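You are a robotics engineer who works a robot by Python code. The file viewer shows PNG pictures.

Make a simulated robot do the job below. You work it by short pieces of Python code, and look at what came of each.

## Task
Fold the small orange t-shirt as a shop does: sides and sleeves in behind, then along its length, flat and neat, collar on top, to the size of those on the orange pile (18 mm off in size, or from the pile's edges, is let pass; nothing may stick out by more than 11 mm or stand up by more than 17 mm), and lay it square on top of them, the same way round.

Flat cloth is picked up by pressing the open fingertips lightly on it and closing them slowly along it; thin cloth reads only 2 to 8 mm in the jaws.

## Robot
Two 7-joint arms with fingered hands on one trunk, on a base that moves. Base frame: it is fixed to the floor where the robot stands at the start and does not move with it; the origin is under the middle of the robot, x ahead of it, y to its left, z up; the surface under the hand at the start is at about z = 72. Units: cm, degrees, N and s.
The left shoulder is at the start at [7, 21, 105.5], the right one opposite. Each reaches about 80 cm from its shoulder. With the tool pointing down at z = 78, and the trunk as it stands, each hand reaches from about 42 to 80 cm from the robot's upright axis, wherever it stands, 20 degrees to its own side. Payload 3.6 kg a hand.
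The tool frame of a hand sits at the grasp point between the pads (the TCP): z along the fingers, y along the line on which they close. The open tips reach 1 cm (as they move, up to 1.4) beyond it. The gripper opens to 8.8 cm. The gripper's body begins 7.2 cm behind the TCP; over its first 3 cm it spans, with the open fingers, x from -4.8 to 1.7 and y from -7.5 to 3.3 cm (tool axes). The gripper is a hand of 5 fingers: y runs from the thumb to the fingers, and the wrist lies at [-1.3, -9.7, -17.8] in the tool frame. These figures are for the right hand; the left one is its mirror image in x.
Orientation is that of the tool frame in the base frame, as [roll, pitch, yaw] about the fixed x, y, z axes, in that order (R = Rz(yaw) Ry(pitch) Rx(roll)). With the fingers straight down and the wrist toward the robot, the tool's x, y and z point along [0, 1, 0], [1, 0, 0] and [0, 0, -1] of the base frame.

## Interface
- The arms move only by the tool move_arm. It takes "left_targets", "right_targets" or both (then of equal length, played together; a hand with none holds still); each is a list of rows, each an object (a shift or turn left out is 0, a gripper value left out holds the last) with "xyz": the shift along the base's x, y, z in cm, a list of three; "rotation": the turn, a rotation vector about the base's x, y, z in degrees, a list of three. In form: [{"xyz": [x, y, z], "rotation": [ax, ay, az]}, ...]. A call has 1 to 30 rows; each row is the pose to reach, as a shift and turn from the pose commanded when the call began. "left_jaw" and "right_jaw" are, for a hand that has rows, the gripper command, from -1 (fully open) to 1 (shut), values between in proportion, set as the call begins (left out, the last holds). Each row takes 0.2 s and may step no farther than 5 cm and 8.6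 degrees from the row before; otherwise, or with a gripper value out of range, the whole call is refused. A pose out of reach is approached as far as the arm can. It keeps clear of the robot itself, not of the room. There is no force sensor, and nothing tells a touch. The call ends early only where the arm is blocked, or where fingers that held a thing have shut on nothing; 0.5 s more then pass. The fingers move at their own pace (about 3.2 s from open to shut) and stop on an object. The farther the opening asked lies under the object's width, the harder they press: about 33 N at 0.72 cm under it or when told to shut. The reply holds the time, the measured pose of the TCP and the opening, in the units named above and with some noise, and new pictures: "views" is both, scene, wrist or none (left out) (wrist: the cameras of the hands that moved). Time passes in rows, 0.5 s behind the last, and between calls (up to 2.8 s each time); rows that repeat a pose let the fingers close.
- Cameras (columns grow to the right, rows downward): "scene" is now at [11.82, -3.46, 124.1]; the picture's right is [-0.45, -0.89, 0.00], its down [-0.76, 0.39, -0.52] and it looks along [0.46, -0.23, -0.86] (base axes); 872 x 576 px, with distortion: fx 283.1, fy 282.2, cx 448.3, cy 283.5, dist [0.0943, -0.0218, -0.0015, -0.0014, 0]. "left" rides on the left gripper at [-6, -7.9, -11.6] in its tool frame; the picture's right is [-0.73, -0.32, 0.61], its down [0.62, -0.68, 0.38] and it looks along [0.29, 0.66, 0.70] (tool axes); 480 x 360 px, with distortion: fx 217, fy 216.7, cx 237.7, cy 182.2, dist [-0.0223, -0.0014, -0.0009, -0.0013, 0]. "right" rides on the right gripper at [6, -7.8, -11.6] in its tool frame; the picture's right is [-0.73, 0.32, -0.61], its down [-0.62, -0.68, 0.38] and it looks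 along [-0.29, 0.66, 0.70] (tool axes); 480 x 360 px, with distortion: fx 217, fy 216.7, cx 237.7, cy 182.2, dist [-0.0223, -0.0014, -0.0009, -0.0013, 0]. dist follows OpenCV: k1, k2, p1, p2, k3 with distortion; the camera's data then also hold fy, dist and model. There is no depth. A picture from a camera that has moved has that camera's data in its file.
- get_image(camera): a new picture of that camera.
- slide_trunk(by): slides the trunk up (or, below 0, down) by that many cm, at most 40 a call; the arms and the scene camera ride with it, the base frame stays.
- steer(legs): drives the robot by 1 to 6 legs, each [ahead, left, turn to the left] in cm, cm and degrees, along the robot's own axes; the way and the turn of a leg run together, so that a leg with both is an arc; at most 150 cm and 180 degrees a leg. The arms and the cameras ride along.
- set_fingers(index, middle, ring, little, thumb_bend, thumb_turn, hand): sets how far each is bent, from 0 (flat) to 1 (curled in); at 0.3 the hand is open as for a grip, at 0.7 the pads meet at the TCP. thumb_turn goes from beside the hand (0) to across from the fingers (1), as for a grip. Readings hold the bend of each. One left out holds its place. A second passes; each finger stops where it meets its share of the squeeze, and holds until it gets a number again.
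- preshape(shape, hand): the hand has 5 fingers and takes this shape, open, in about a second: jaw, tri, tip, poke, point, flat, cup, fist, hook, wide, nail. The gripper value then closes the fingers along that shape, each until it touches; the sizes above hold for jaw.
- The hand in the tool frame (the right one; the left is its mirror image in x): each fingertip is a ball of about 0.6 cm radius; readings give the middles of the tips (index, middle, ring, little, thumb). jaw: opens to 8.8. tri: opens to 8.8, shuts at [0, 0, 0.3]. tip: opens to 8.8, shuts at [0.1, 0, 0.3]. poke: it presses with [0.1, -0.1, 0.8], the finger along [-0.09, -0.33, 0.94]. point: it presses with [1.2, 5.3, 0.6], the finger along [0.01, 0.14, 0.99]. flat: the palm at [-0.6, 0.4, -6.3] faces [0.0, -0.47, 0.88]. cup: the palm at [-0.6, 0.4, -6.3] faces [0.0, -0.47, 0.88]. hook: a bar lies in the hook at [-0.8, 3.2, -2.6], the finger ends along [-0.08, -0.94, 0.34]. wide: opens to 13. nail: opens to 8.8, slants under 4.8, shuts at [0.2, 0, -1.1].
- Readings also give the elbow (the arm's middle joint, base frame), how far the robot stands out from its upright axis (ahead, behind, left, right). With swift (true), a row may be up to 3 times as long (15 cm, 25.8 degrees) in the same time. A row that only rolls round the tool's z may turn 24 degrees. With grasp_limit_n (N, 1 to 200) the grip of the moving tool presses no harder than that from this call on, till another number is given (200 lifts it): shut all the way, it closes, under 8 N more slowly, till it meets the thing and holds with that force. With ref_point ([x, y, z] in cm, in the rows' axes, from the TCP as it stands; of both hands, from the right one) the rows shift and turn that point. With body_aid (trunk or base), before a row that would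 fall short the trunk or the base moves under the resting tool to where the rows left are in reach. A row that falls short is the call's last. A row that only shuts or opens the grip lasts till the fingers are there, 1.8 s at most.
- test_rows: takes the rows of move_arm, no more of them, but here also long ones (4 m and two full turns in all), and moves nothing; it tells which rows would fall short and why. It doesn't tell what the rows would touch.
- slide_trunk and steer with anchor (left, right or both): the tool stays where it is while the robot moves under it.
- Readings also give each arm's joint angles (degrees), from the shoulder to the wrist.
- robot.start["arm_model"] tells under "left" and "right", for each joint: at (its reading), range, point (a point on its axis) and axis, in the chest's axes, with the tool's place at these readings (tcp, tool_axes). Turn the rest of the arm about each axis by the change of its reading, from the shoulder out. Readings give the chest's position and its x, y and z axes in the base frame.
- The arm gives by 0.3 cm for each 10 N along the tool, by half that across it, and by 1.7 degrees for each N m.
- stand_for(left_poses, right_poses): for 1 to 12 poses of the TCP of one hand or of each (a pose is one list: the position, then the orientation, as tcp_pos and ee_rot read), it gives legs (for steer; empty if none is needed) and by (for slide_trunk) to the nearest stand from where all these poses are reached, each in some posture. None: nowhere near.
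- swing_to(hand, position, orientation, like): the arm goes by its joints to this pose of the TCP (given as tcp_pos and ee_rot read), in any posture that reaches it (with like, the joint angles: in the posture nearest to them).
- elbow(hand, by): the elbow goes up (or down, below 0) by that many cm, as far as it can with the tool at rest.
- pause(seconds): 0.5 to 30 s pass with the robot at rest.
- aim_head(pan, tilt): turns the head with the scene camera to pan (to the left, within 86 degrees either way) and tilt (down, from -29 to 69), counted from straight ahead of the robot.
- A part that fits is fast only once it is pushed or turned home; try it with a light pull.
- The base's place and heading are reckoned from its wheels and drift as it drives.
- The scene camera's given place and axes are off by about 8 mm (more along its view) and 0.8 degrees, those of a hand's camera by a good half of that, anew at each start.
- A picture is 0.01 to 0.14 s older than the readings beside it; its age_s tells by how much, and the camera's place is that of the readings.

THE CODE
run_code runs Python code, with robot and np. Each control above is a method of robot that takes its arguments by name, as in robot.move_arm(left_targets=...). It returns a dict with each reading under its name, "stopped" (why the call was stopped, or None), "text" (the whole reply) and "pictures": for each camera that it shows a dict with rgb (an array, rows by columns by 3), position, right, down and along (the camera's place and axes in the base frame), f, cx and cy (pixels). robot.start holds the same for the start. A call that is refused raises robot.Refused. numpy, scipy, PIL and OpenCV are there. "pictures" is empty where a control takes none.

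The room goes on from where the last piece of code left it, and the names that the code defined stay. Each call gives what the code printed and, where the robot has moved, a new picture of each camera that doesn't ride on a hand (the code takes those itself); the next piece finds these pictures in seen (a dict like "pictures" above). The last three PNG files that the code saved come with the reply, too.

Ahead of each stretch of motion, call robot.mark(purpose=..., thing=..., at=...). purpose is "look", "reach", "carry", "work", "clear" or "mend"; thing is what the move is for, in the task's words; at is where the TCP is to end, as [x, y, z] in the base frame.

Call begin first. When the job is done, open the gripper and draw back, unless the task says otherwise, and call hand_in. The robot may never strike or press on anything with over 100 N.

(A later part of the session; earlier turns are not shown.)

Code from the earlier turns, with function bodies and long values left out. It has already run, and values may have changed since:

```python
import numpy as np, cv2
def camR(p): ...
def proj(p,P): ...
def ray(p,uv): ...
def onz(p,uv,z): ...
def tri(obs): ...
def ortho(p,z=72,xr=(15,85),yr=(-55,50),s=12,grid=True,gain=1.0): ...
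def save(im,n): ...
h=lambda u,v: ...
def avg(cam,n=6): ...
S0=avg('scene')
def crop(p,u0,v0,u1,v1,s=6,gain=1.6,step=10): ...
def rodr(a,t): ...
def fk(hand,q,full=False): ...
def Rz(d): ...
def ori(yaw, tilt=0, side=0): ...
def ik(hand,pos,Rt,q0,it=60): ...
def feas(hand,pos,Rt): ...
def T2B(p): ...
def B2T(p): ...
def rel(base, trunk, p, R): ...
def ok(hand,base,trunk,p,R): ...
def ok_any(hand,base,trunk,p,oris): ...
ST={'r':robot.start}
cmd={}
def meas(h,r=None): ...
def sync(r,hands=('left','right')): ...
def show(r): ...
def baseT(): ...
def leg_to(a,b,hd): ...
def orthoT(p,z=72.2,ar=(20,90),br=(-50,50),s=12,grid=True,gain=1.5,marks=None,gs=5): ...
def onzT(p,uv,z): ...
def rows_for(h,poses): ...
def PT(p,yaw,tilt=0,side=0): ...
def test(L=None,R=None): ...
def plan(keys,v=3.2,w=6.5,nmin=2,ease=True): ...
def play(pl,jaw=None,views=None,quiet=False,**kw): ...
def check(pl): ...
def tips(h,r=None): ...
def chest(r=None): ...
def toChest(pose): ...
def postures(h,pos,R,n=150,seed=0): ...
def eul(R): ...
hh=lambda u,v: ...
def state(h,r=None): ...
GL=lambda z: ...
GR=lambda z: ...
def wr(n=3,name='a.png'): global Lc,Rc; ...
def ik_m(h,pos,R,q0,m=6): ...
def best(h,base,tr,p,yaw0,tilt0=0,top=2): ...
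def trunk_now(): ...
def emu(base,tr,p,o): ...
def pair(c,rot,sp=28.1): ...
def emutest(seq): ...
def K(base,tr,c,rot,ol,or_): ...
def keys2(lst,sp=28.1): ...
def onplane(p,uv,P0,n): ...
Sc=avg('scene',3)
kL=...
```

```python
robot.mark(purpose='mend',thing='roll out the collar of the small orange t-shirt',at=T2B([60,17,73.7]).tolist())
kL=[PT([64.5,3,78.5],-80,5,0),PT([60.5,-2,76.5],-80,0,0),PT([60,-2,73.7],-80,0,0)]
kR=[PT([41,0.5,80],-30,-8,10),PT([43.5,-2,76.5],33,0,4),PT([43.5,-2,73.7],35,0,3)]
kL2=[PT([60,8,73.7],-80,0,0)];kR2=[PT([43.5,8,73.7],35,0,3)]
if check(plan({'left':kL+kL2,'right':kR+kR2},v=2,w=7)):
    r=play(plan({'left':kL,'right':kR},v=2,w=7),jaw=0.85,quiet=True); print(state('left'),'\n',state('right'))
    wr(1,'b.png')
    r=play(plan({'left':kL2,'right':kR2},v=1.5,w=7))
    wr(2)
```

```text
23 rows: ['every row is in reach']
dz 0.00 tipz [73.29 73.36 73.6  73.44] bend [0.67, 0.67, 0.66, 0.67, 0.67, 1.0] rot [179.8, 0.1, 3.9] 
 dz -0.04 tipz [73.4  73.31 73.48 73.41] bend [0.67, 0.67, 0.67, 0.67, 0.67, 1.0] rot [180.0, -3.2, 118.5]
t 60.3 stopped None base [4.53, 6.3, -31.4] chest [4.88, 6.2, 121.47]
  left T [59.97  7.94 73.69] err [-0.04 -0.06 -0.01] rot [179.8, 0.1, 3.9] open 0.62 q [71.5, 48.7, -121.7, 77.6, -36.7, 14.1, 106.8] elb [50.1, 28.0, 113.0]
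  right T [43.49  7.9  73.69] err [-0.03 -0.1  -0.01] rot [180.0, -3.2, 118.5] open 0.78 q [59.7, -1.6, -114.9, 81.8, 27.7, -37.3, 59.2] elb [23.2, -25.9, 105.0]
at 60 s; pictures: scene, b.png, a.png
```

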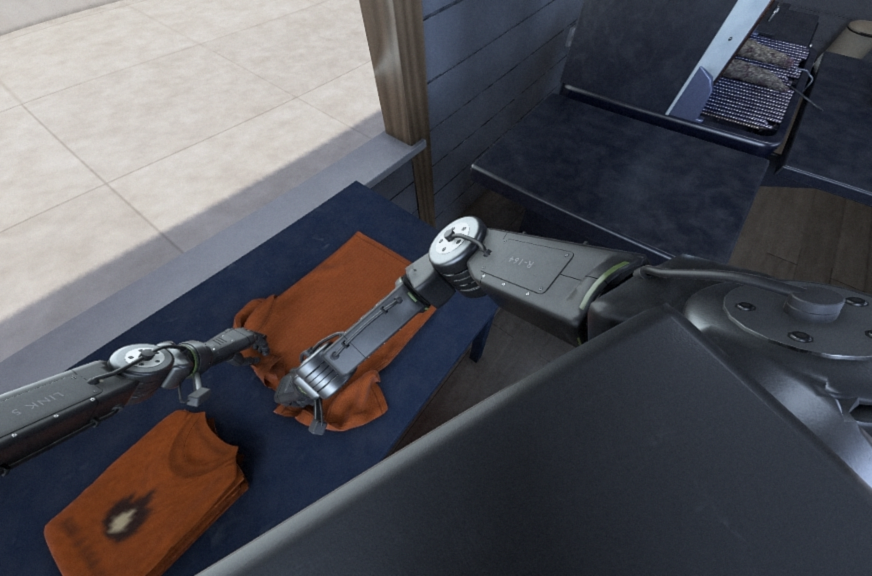

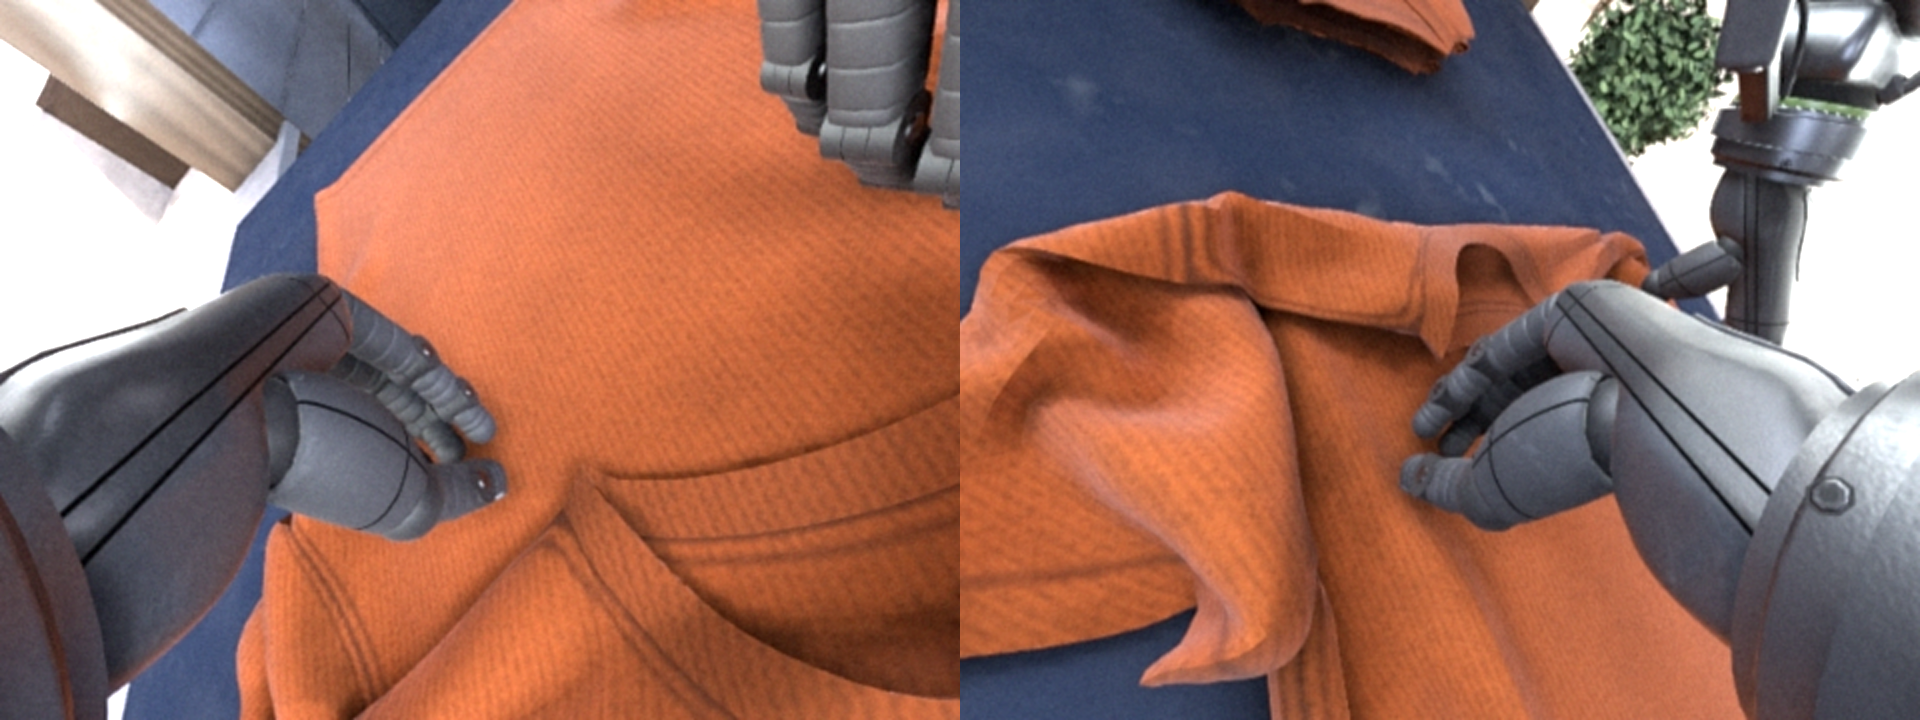

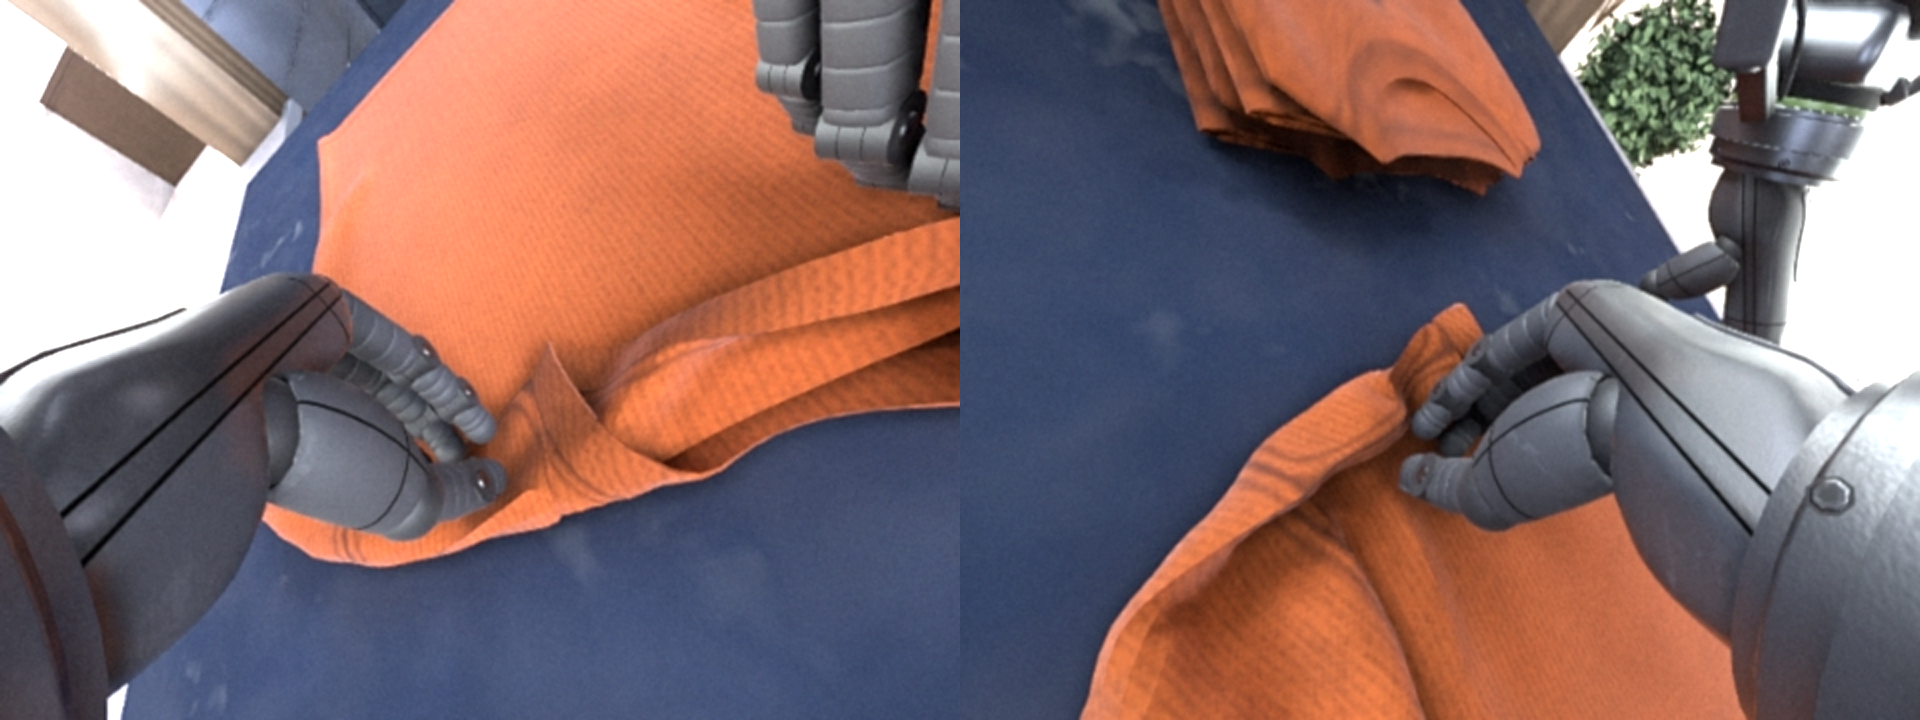

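```python
kL2=[PT([60,17.5,73.6],-80,0,0)];kR2=[PT([43.5,17.3,73.6],35,0,3)]
pl=plan({'left':kL2,'right':kR2},v=1.5,w=7)
if check(pl):
    r=play(pl); wr(2)
```

```text
9 rows: ['every row is in reach']
t 63.0 stopped None base [4.53, 6.3, -31.4] chest [4.87, 6.31, 121.34]
  left T [59.99 17.4  73.59] err [-0.02 -0.1  -0.01] rot [179.8, 0.1, 3.9] open 0.62 q [63.6, 61.3, -111.8, 77.7, -34.0, 22.3, 93.1] elb [47.5, 34.5, 112.8]
  right T [43.48 17.19 73.55] err [-0.04 -0.1  -0.05] rot [-179.9, -3.2, 118.5] open 0.77 q [38.8, -12.7, -94.3, 68.4, 21.3, -47.2, 37.3] elb [19.9, -16.7, 98.4]
at 63 s; pictures: scene, a.png
```

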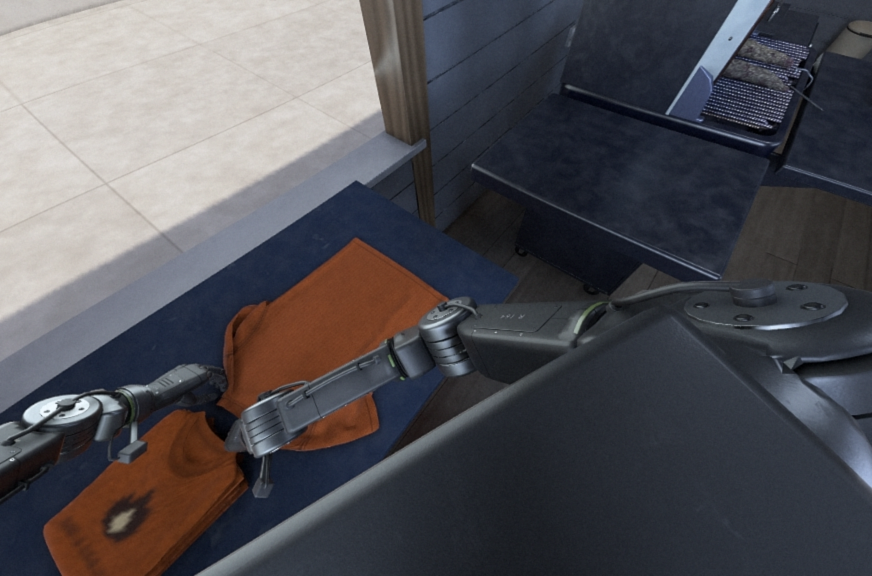

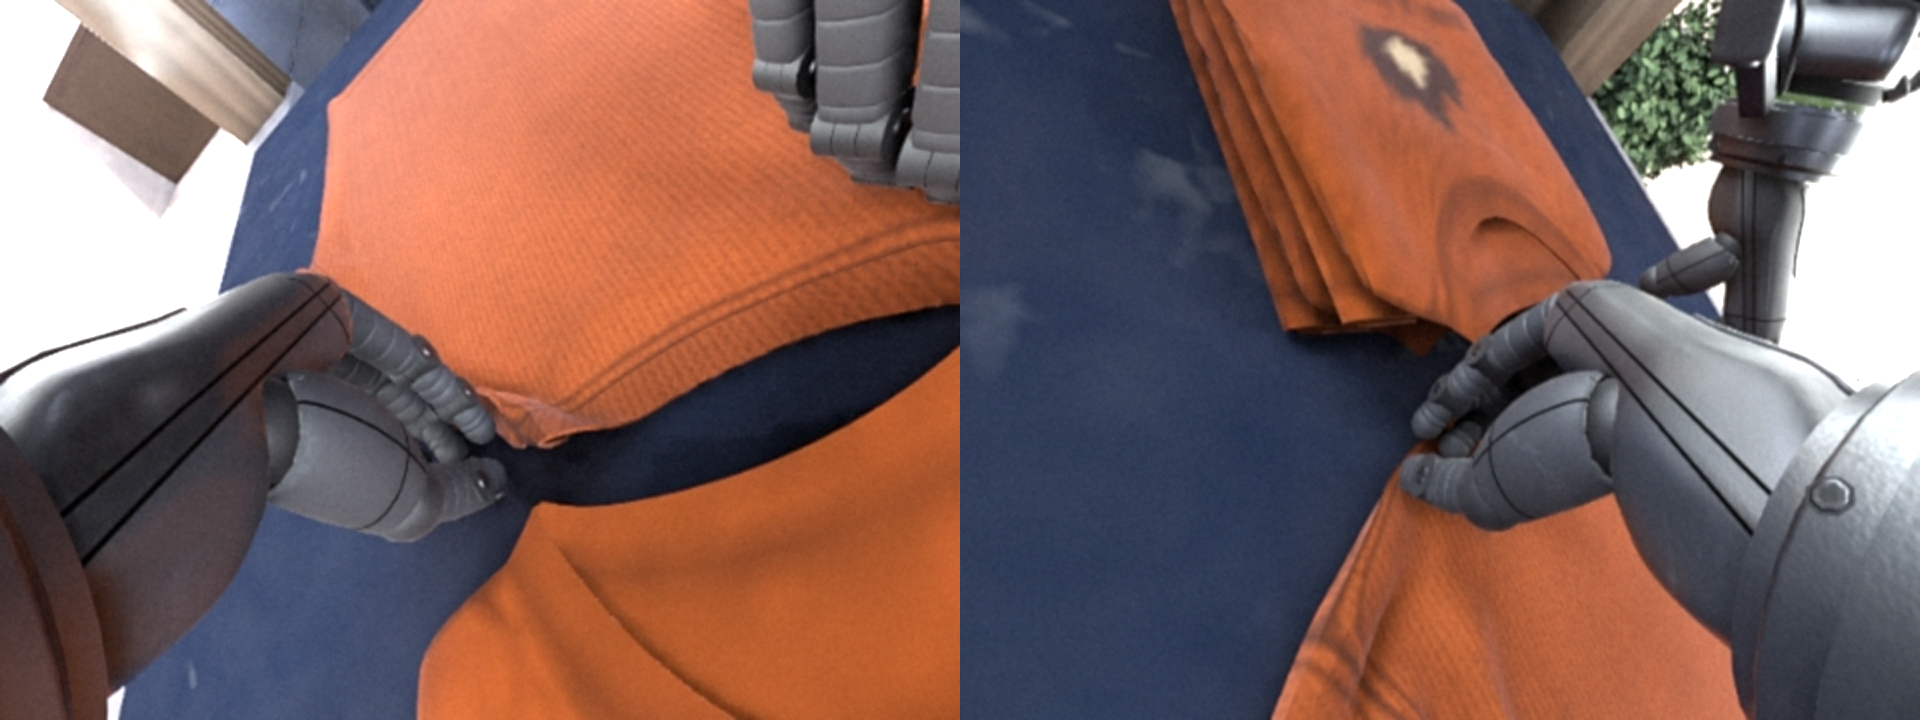

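```python
robot.mark(purpose='reach',thing='the far sleeve and hem corner of the small orange t-shirt',at=T2B([73,5,73]).tolist())
kL=[PT([61,17.5,80],-75,3,0),PT([66,8,100],-42,22,0)];kR=[PT([43.5,14,81],32,0,3),PT([43,-12,94],12,8,0),PT([42,-38,100],-10,15,0)]
kL.insert(1,PT([64,13,92],-58,14,0))
pl=plan({'left':kL,'right':kR},v=3.6,w=7)
if check(pl):
    r=play(pl,jaw=0.0,quiet=True)
    r=robot.steer(legs=[leg_to(6.8,-7,0)]); sync(r)
    r=robot.slide_trunk(by=-13.0); sync(r); show(r); print(baseT(),trunk_now())
    Sc=avg('scene',4); save(orthoT(Sc,z=72.4,ar=(20,88),br=(-42,30),s=15),'b.png'); wr(2)
```

```text
20 rows: ['every row is in reach']
t 74.3 stopped None base [5.72, -8.11, -6.4] chest [5.91, -8.19, 108.49]
  left T [62.28 20.14 87.05] err [0. 0. 0.] rot [158.1, 0.2, 67.0] open 4.26 q [15.7, 26.0, 6.6, 115.0, -140.4, 72.3, 172.5] elb [26.6, 24.5, 82.9]
  right T [ 60.2  -31.64  87.01] err [0. 0. 0.] rot [165.1, 0.0, 98.9] open 4.39 q [50.9, 68.1, -57.6, 120.1, 42.8, -50.7, 43.7] elb [18.8, -58.5, 101.0]
[ 6.58 -7.43 -0.1 ] 3.0
at 74 s; pictures: scene, b.png, a.png
```

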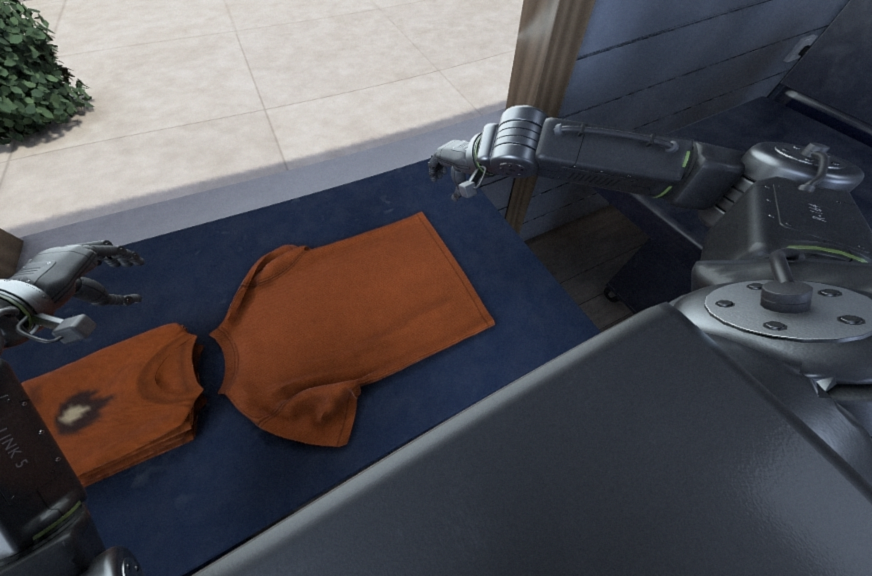

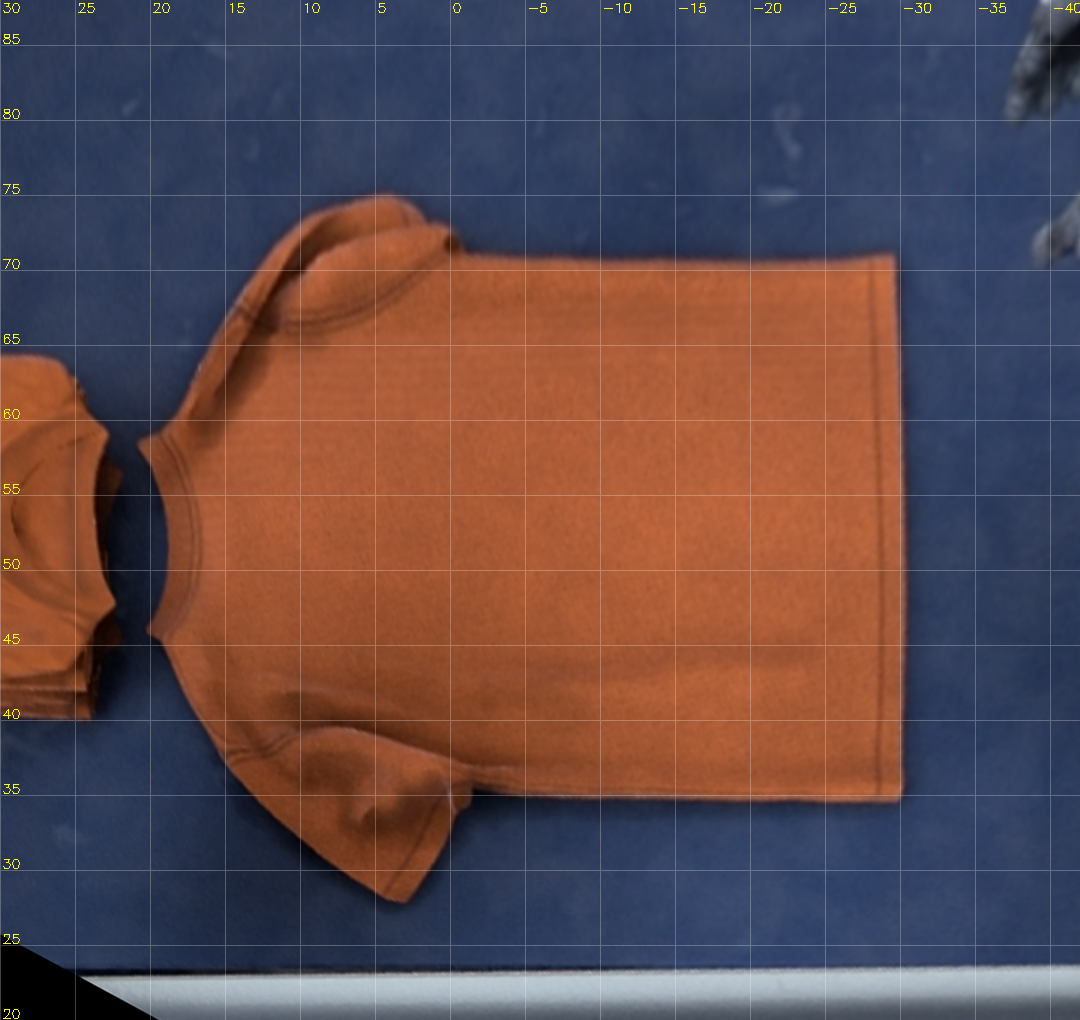

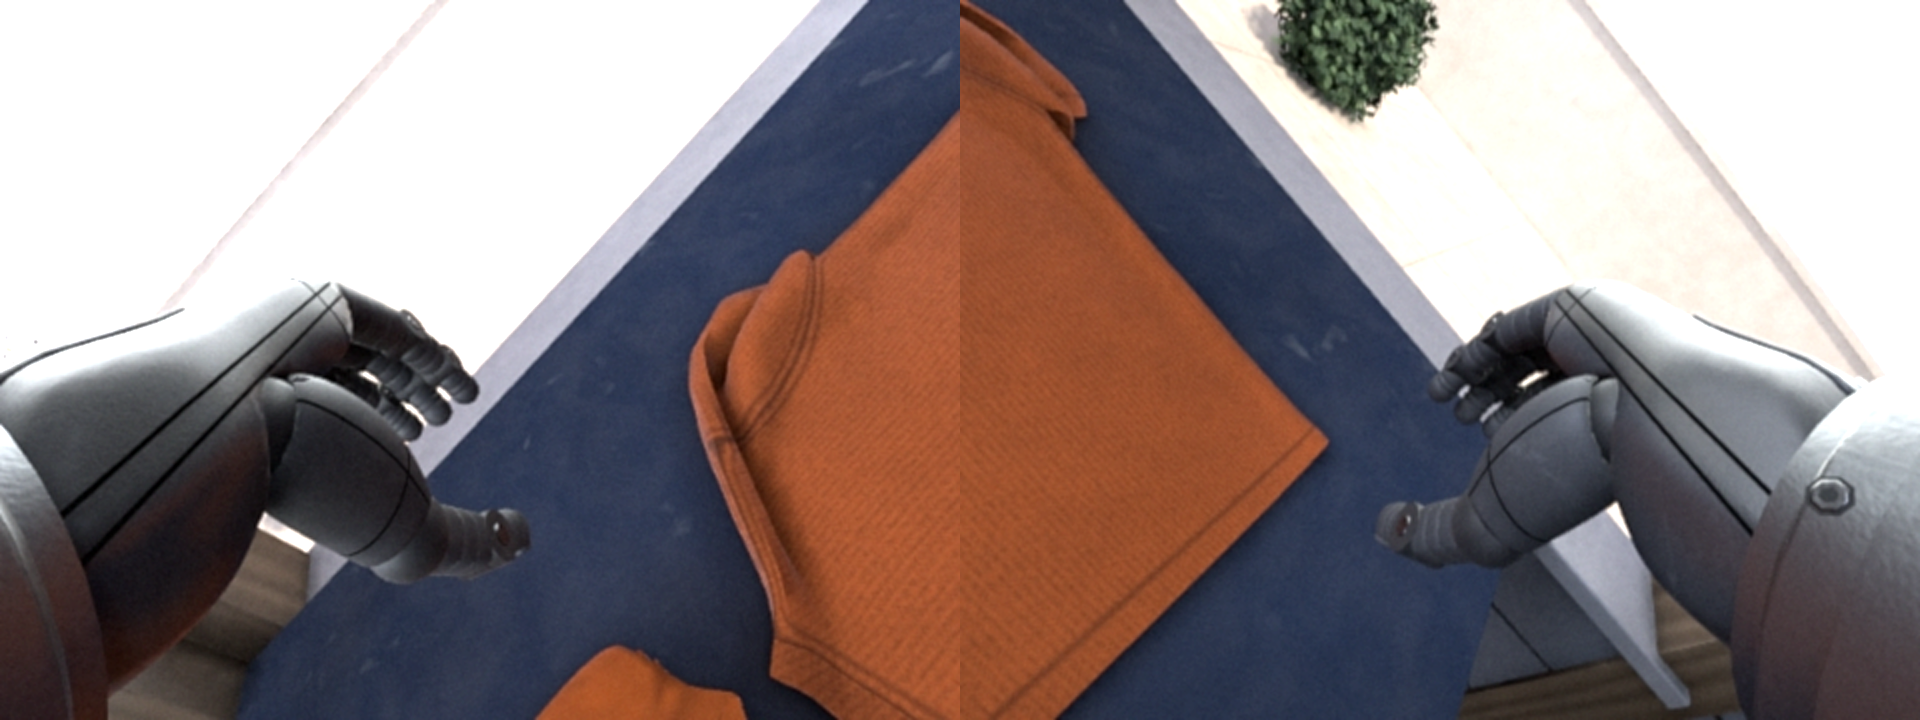

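```python
def swingsim(h,tgt,like,verbose=True):
    c,M=chest(); q0=np.array(ST['r'][h+'_joint angles']); q1,e=ik(h,*toChest(tgt),like); print(h,q1.round(0),round(e,2))
    for s in np.linspace(0,1,7):
        p,R,P,A=fk(h,q0+(q1-q0)*s,True)
        if verbose: print('  tcp',B2T(c+M@p),'elbow',B2T(c+M@P[3]),'wrist',B2T(c+M@P[5]),'z',R[:,2])
    return q1
qL=swingsim('left',PT([69,7,86],0,5),[100,25,-115,85,65,-50,75])
qR=swingsim('right',PT([66,-28,83],10,5),[110,40,-120,95,70,-45,55])
save(crop(Lc,320,100,440,350,s=5,gain=1.4),'a.png')
```

```text
left [ 103.   35. -119.   94.   55.  -51.   79.] 0.01
  tcp [62.11 20.22 87.17] elbow [23.8  27.37 82.86] wrist [ 47.49  25.96 100.  ] z [ 0.36 -0.11 -0.93]
  tcp [62.3   0.88 97.91] elbow [29.93 27.11 86.11] wrist [ 51.51  17.21 103.24] z [ 0.44 -0.57 -0.69]
  tcp [ 57.72 -10.29 106.24] elbow [34.81 26.95 90.56] wrist [ 53.04   9.42 105.3 ] z [ 0.25 -0.86 -0.44]
  tcp [ 57.53 -15.63 109.08] elbow [38.28 27.   95.82] wrist [ 53.44   3.92 105.53] z [ 0.16 -0.93 -0.32]
  tcp [ 62.9  -16.6  104.33] elbow [ 40.29  27.34 101.56] wrist [ 54.06   1.66 104.35] z [ 0.26 -0.85 -0.46]
  tcp [68.94 -9.31 94.09] elbow [ 40.82  27.99 107.46] wrist [ 55.61   3.13 102.99] z [ 0.33 -0.51 -0.79]
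  tcp [68.99  7.   86.01] elbow [ 39.88  28.96 113.25] wrist [ 57.79   8.26 102.87] z [ 0.09 -0.   -1.  ]
right [ 103.   47. -124.  101.   52.  -38.   68.] 0.03
  tcp [ 60.   -31.57  87.17] elbow [ 25.11 -55.98 101.1 ] wrist [ 46.85 -36.41 101.84] z [ 0.25  0.07 -0.97]
  tcp [ 60.76 -28.8   85.77] elbow [ 27.45 -55.   101.58] wrist [ 48.42 -34.6  100.8 ] z [ 0.2   0.12 -0.97]
  tcp [ 61.45 -26.57  84.56] elbow [ 29.73 -53.94 102.65] wrist [ 49.87 -32.88  99.98] z [ 0.16  0.15 -0.98]
  tcp [ 62.19 -25.17  83.55] elbow [ 31.82 -52.84 104.29] wrist [ 51.23 -31.49  99.41] z [ 0.12  0.15 -0.98]
  tcp [ 63.12 -24.84  82.82] elbow [ 33.59 -51.7  106.46] wrist [ 52.53 -30.63  99.13] z [ 0.09  0.12 -0.99]
  tcp [ 64.36 -25.76  82.55] elbow [ 34.94 -50.55 109.09] wrist [ 53.84 -30.49  99.24] z [ 0.08  0.08 -0.99]
  tcp [ 65.98 -28.01  83.02] elbow [ 35.79 -49.4  112.11] wrist [ 55.18 -31.2   99.89] z [ 0.09  0.01 -1.  ]
at 74 s; pictures: a.png
```

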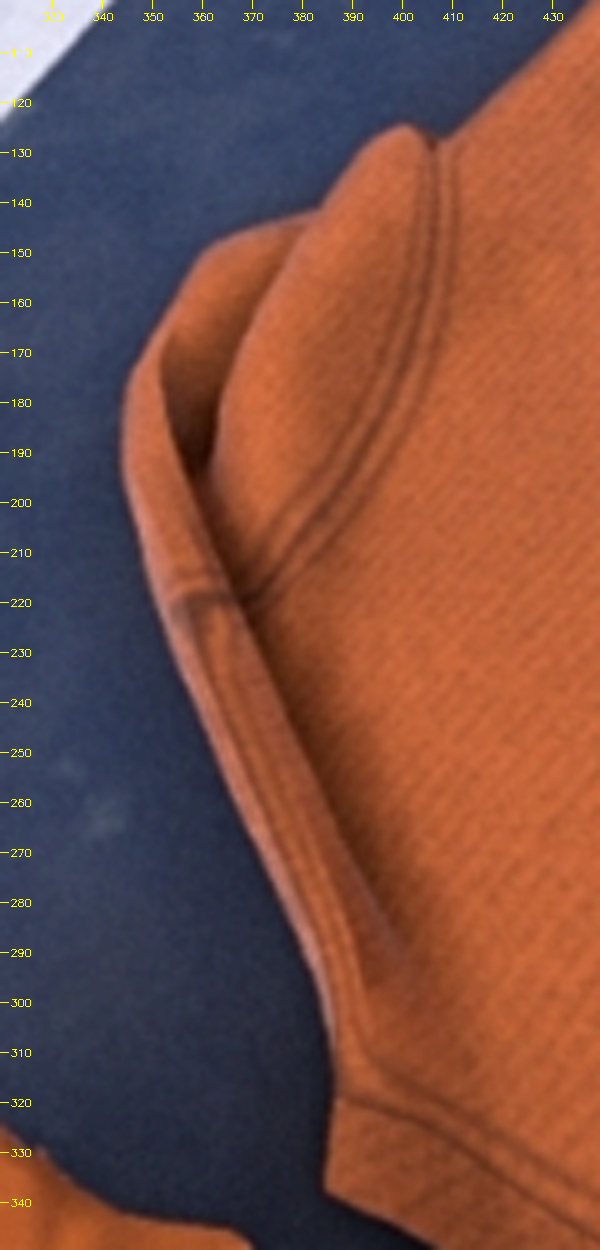

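```python
tg=PT([69,7,86],0,5)
try:
    r=robot.swing_to(hand='left',position=tg[0].tolist(),orientation=eul(tg[1]),like=qL.tolist()); sync(r,['left']); show(r)
    tg=PT([66,-28,83],10,5)
    r=robot.swing_to(hand='right',position=tg[0].tolist(),orientation=eul(tg[1]),like=qR.tolist()); sync(r,['right']); show(r)
    wr(3)
except robot.Refused as e: print('refused',e)
```

```text
t 78.0 stopped None base [5.72, -8.11, -6.4] chest [5.98, -8.22, 108.37]
  left T [68.95  7.06 85.95] err [0. 0. 0.] rot [175.1, 0.0, 83.9] open 4.26 q [100.6, 36.6, -114.6, 95.5, 53.5, -53.6, 77.5] elb [42.6, 25.2, 112.0]
  right T [ 60.21 -31.63  86.92] err [ 0.02  0.   -0.09] rot [165.1, 0.0, 99.0] open 4.39 q [51.6, 68.3, -58.3, 120.2, 42.9, -50.6, 44.0] elb [18.8, -58.5, 101.1]
t 79.9 stopped None base [5.72, -8.11, -6.4] chest [6.03, -8.2, 108.37]
  left T [69.    6.99 85.95] err [ 0.04 -0.07  0.  ] rot [175.0, 0.0, 83.8] open 4.26 q [100.7, 36.4, -114.7, 95.5, 53.4, -53.6, 77.5] elb [42.6, 25.1, 112.1]
  right T [ 66.04 -27.94  83.  ] err [0. 0. 0.] rot [175.0, -0.2, 93.6] open 4.39 q [100.4, 49.1, -119.3, 101.7, 51.2, -40.9, 65.9] elb [29.7, -53.6, 111.0]
at 80 s; pictures: scene, a.png
```

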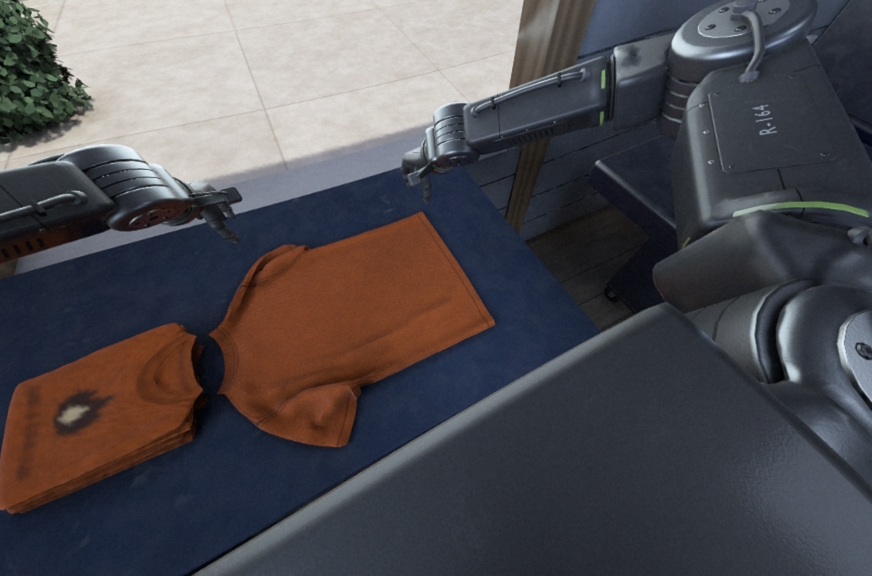

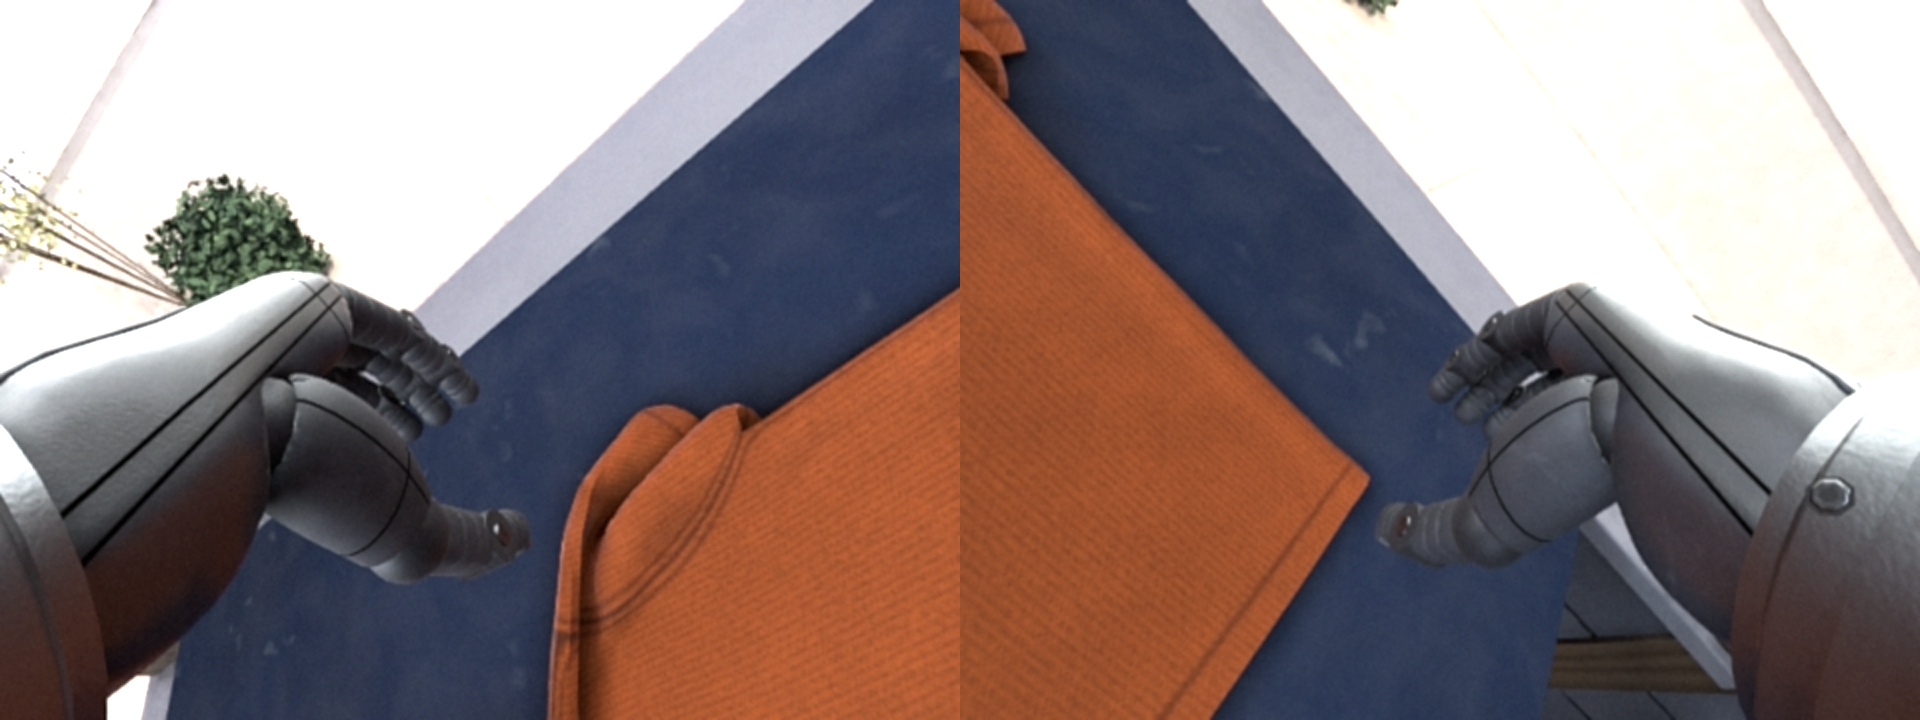

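```python
Lc=avg('left',8);Rc=avg('right',8);Sc=avg('scene',6)
def enh(im,g=1.0):
    lab=cv2.cvtColor(im,cv2.COLOR_RGB2LAB); lab[...,0]=cv2.createCLAHE(3.0,(3,3)).apply(lab[...,0]); return cv2.cvtColor(lab,cv2.COLOR_LAB2RGB)
save(np.hstack([enh(crop(Lc,270,185,400,315,s=7,gain=1.3)),enh(crop(Rc,0,0,65,65,s=14,gain=1.3))]),'a.png')
save(np.hstack([orthoT(Lc,z=73.0,ar=(62,82),br=(-6,18),s=30,gain=1.3),orthoT(Rc,z=72.4,ar=(58,78),br=(-36,-12),s=30,gain=1.3)]),'b.png')
```

```text
at 80 s; pictures: a.png, b.png
```

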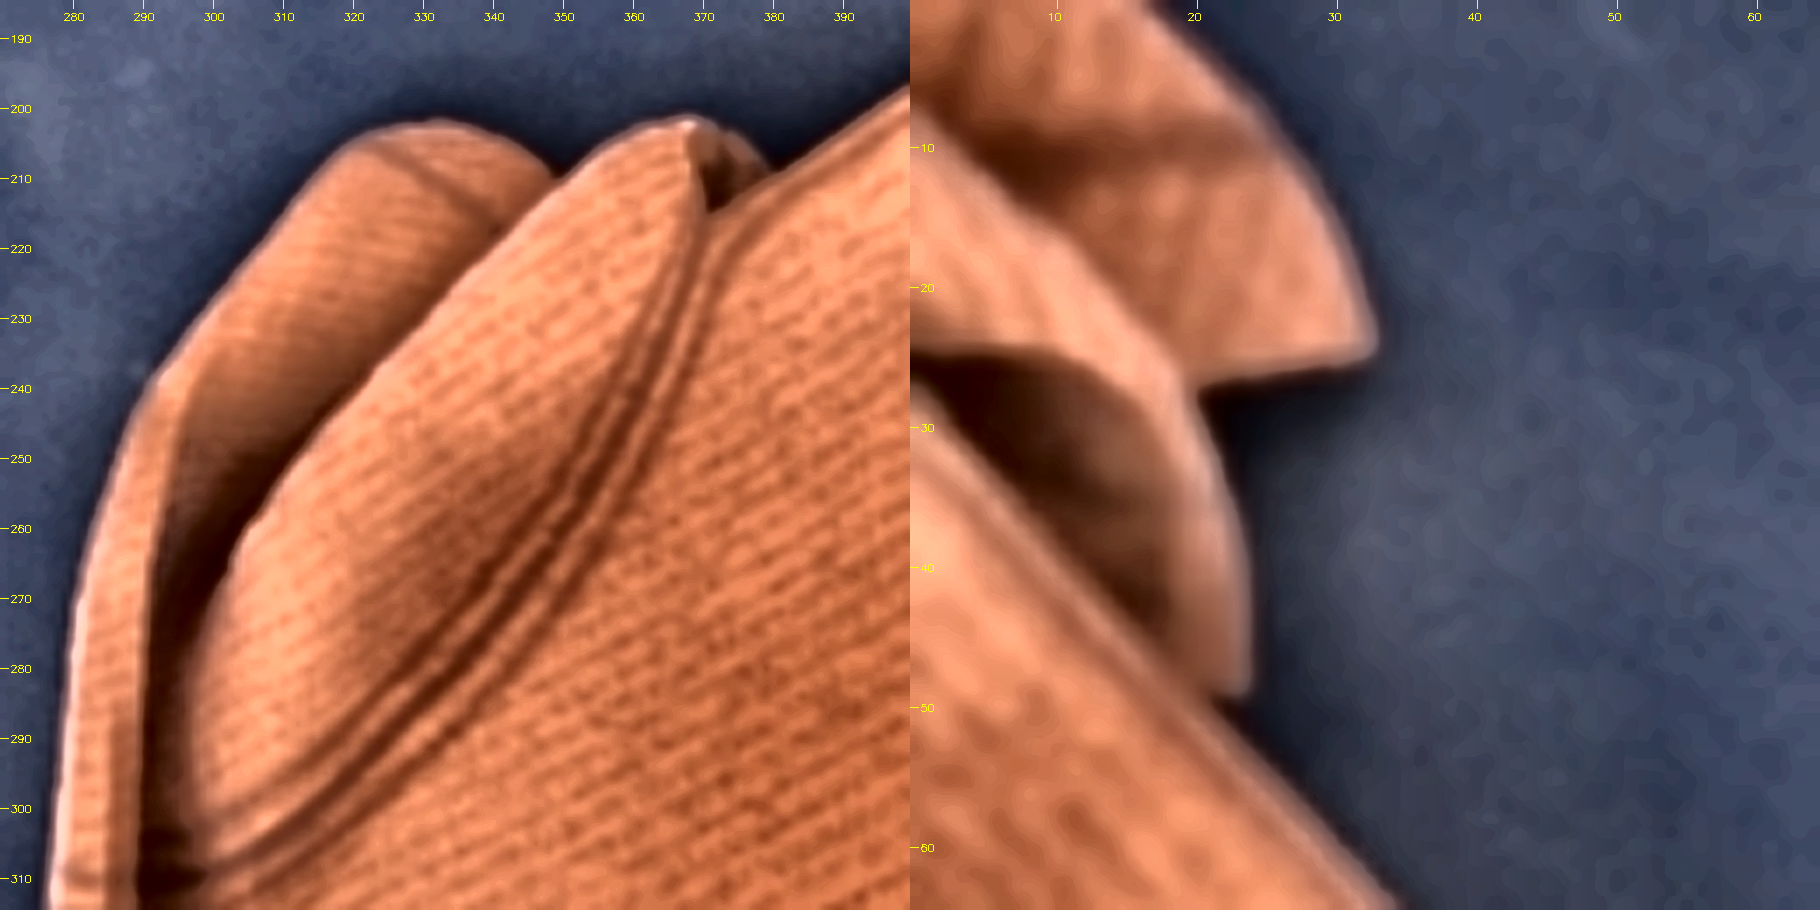

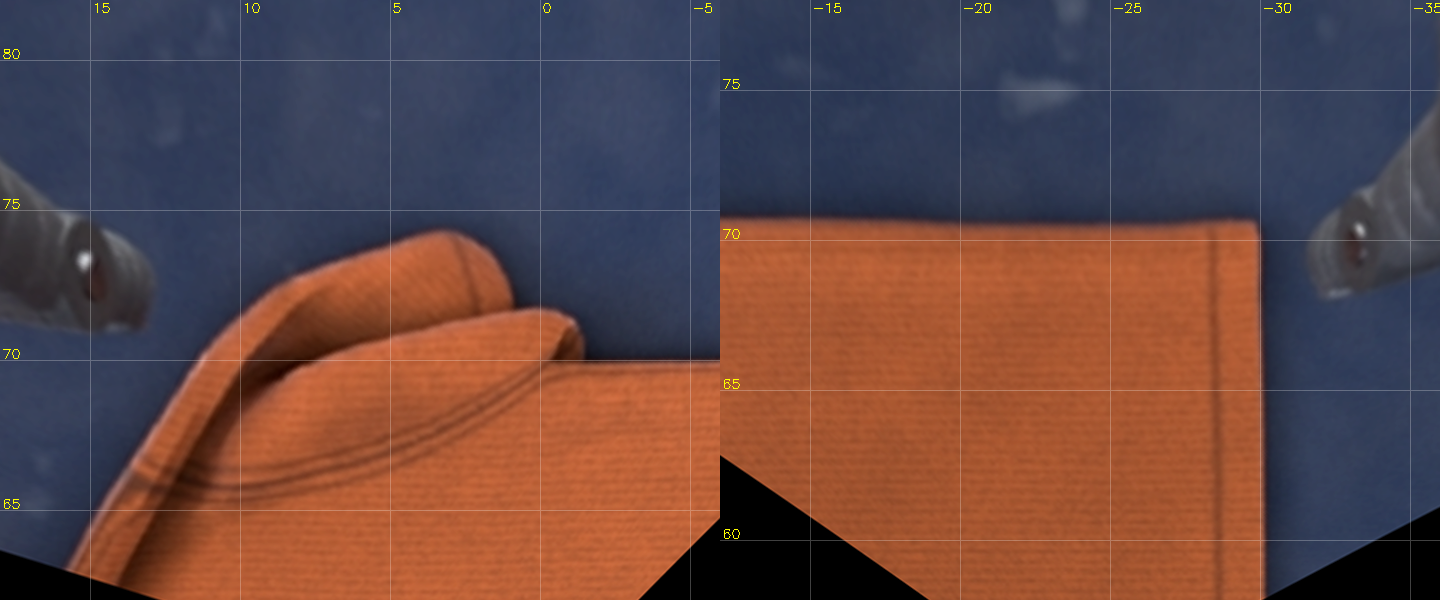

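```python
S3=Sc
save(np.hstack([orthoT(p,z=75.2,ar=(36,66),br=(18,50),s=28,gain=1.8) for p in (S0,S3)]),'a.png')
save(enh(orthoT(S3,z=72.5,ar=(24,78),br=(-34,24),s=20,gain=1.6,grid=True)),'b.png')
```

```text
at 80 s; pictures: a.png, b.png
```

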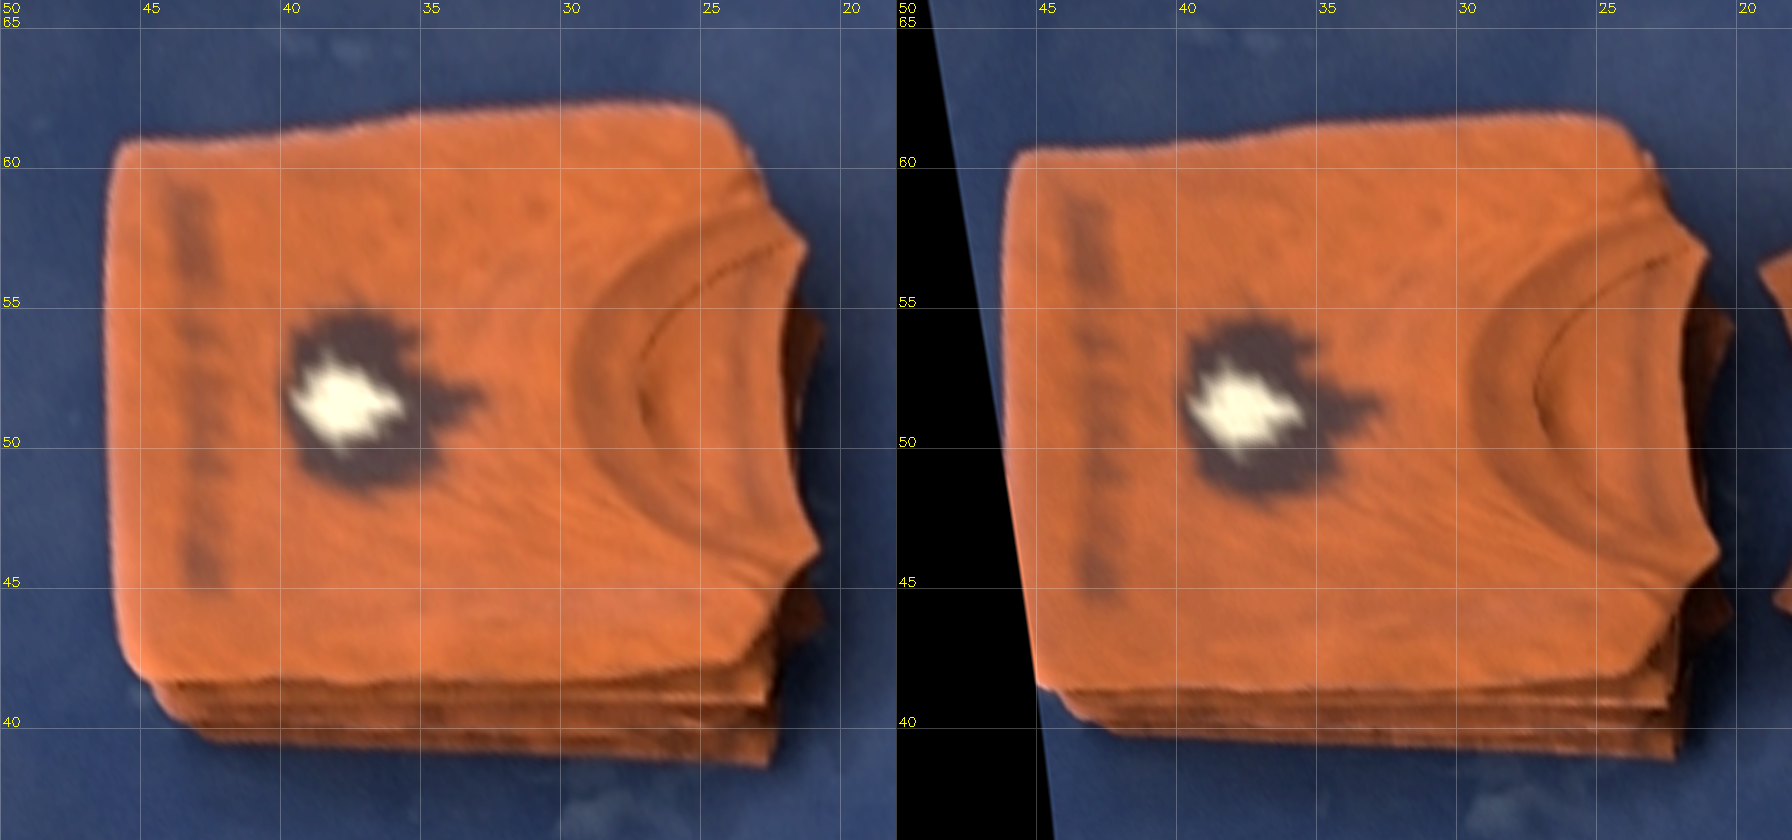

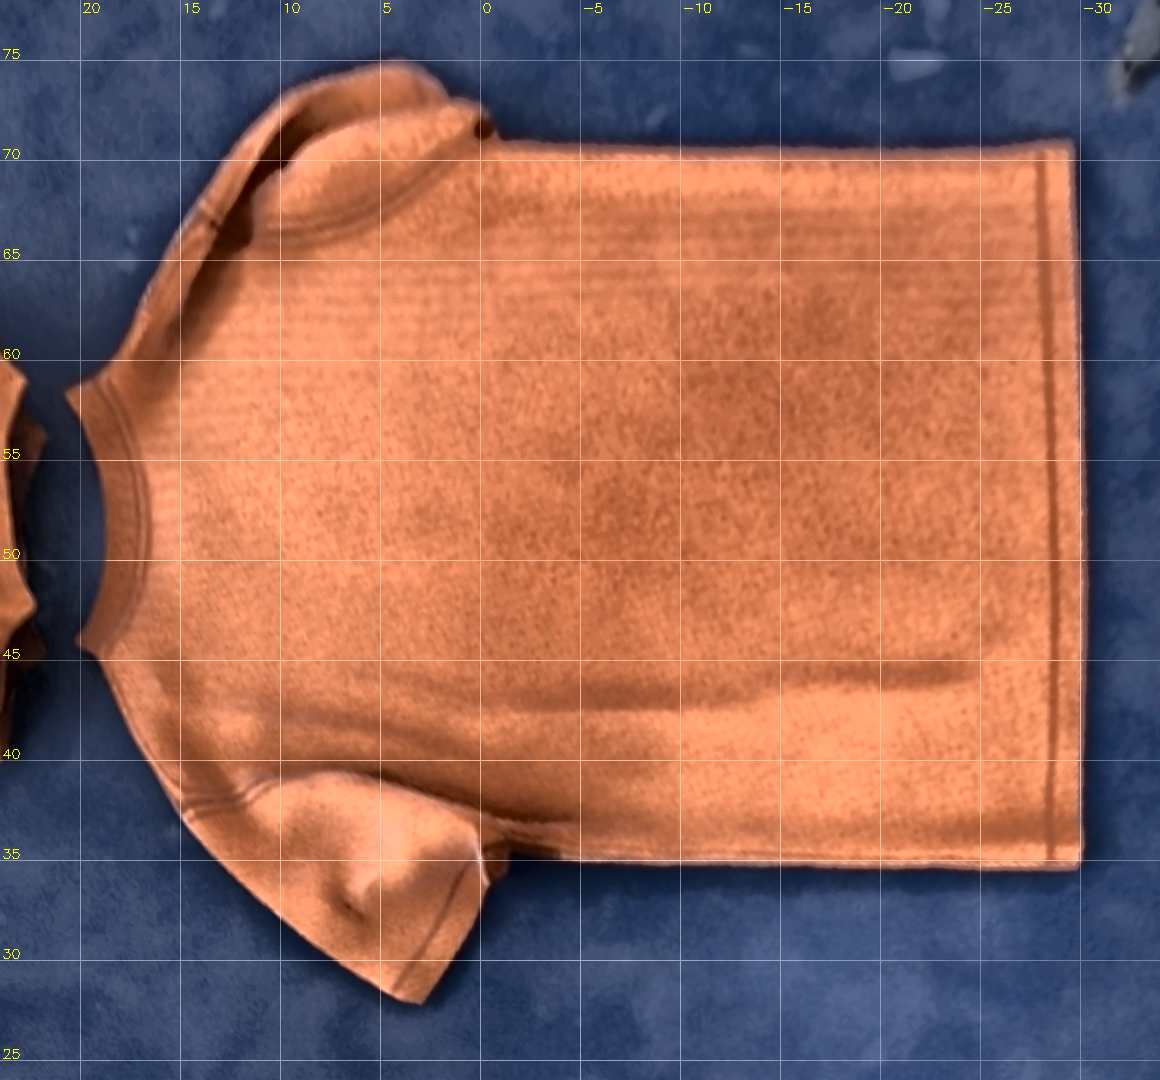

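```python
robot.mark(purpose='reach',thing='the far sleeve tip and far hem corner of the small orange t-shirt',at=T2B([73,4.3,73]).tolist())
GL=lambda z:PT([73,4.3,z],-55,2,3); GR=lambda z,da=0:PT([68.65+da,-28.0,z],0,2)
pl=plan({'left':[PT([72.5,4.8,79],-45,3,3),GL(75.3)],'right':[PT([68.3,-28,77.5],2,3),GR(74.6)]},v=2.2,w=7)
if check({'left':pl['left']+[GL(72.8)],'right':pl['right']+[GR(72.8)]}):
    r=play(pl,jaw={'left':0.3,'right':0.45}); wr(3)
    tl,tr=tips('left'),tips('right'); print(tl,tr)
    save(np.hstack([orthoT(Lc,z=72.8,ar=(64,80),br=(-6,14),s=36,gain=1.3,marks=tl),orthoT(Rc,z=72.5,ar=(60,76),br=(-36,-16),s=36,gain=1.3,marks=tr)]),'b.png')
```

```text
12 rows: ['every row is in reach']
t 82.6 stopped None base [5.72, -8.11, -6.4] chest [6.06, -8.2, 108.43]
  left T [73.02  4.21 75.29] err [ 0.01 -0.09 -0.01] rot [178.0, -3.1, 28.5] open 3.03 q [77.9, 25.9, -98.9, 55.2, 111.0, -36.9, -39.5] elb [44.1, 19.6, 102.0]
  right T [ 68.6  -28.02  74.58] err [-0.05 -0.02 -0.02] rot [178.0, 0.1, 83.8] open 2.51 q [88.0, 39.8, -117.4, 87.2, 45.2, -41.9, 76.5] elb [33.3, -50.2, 106.2]
[[73.87  2.15 74.91]
 [74.98  2.97 75.12]
 [76.13  3.72 75.44]
 [77.19  4.4  76.6 ]
 [71.81  6.09 74.93]] [[ 70.38 -27.47  74.42]
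 [ 70.37 -28.91  74.32]
 [ 70.49 -30.32  74.73]
 [ 70.6  -31.69  75.7 ]
 [ 66.63 -28.06  74.32]]
at 83 s; pictures: scene, a.png, b.png
```

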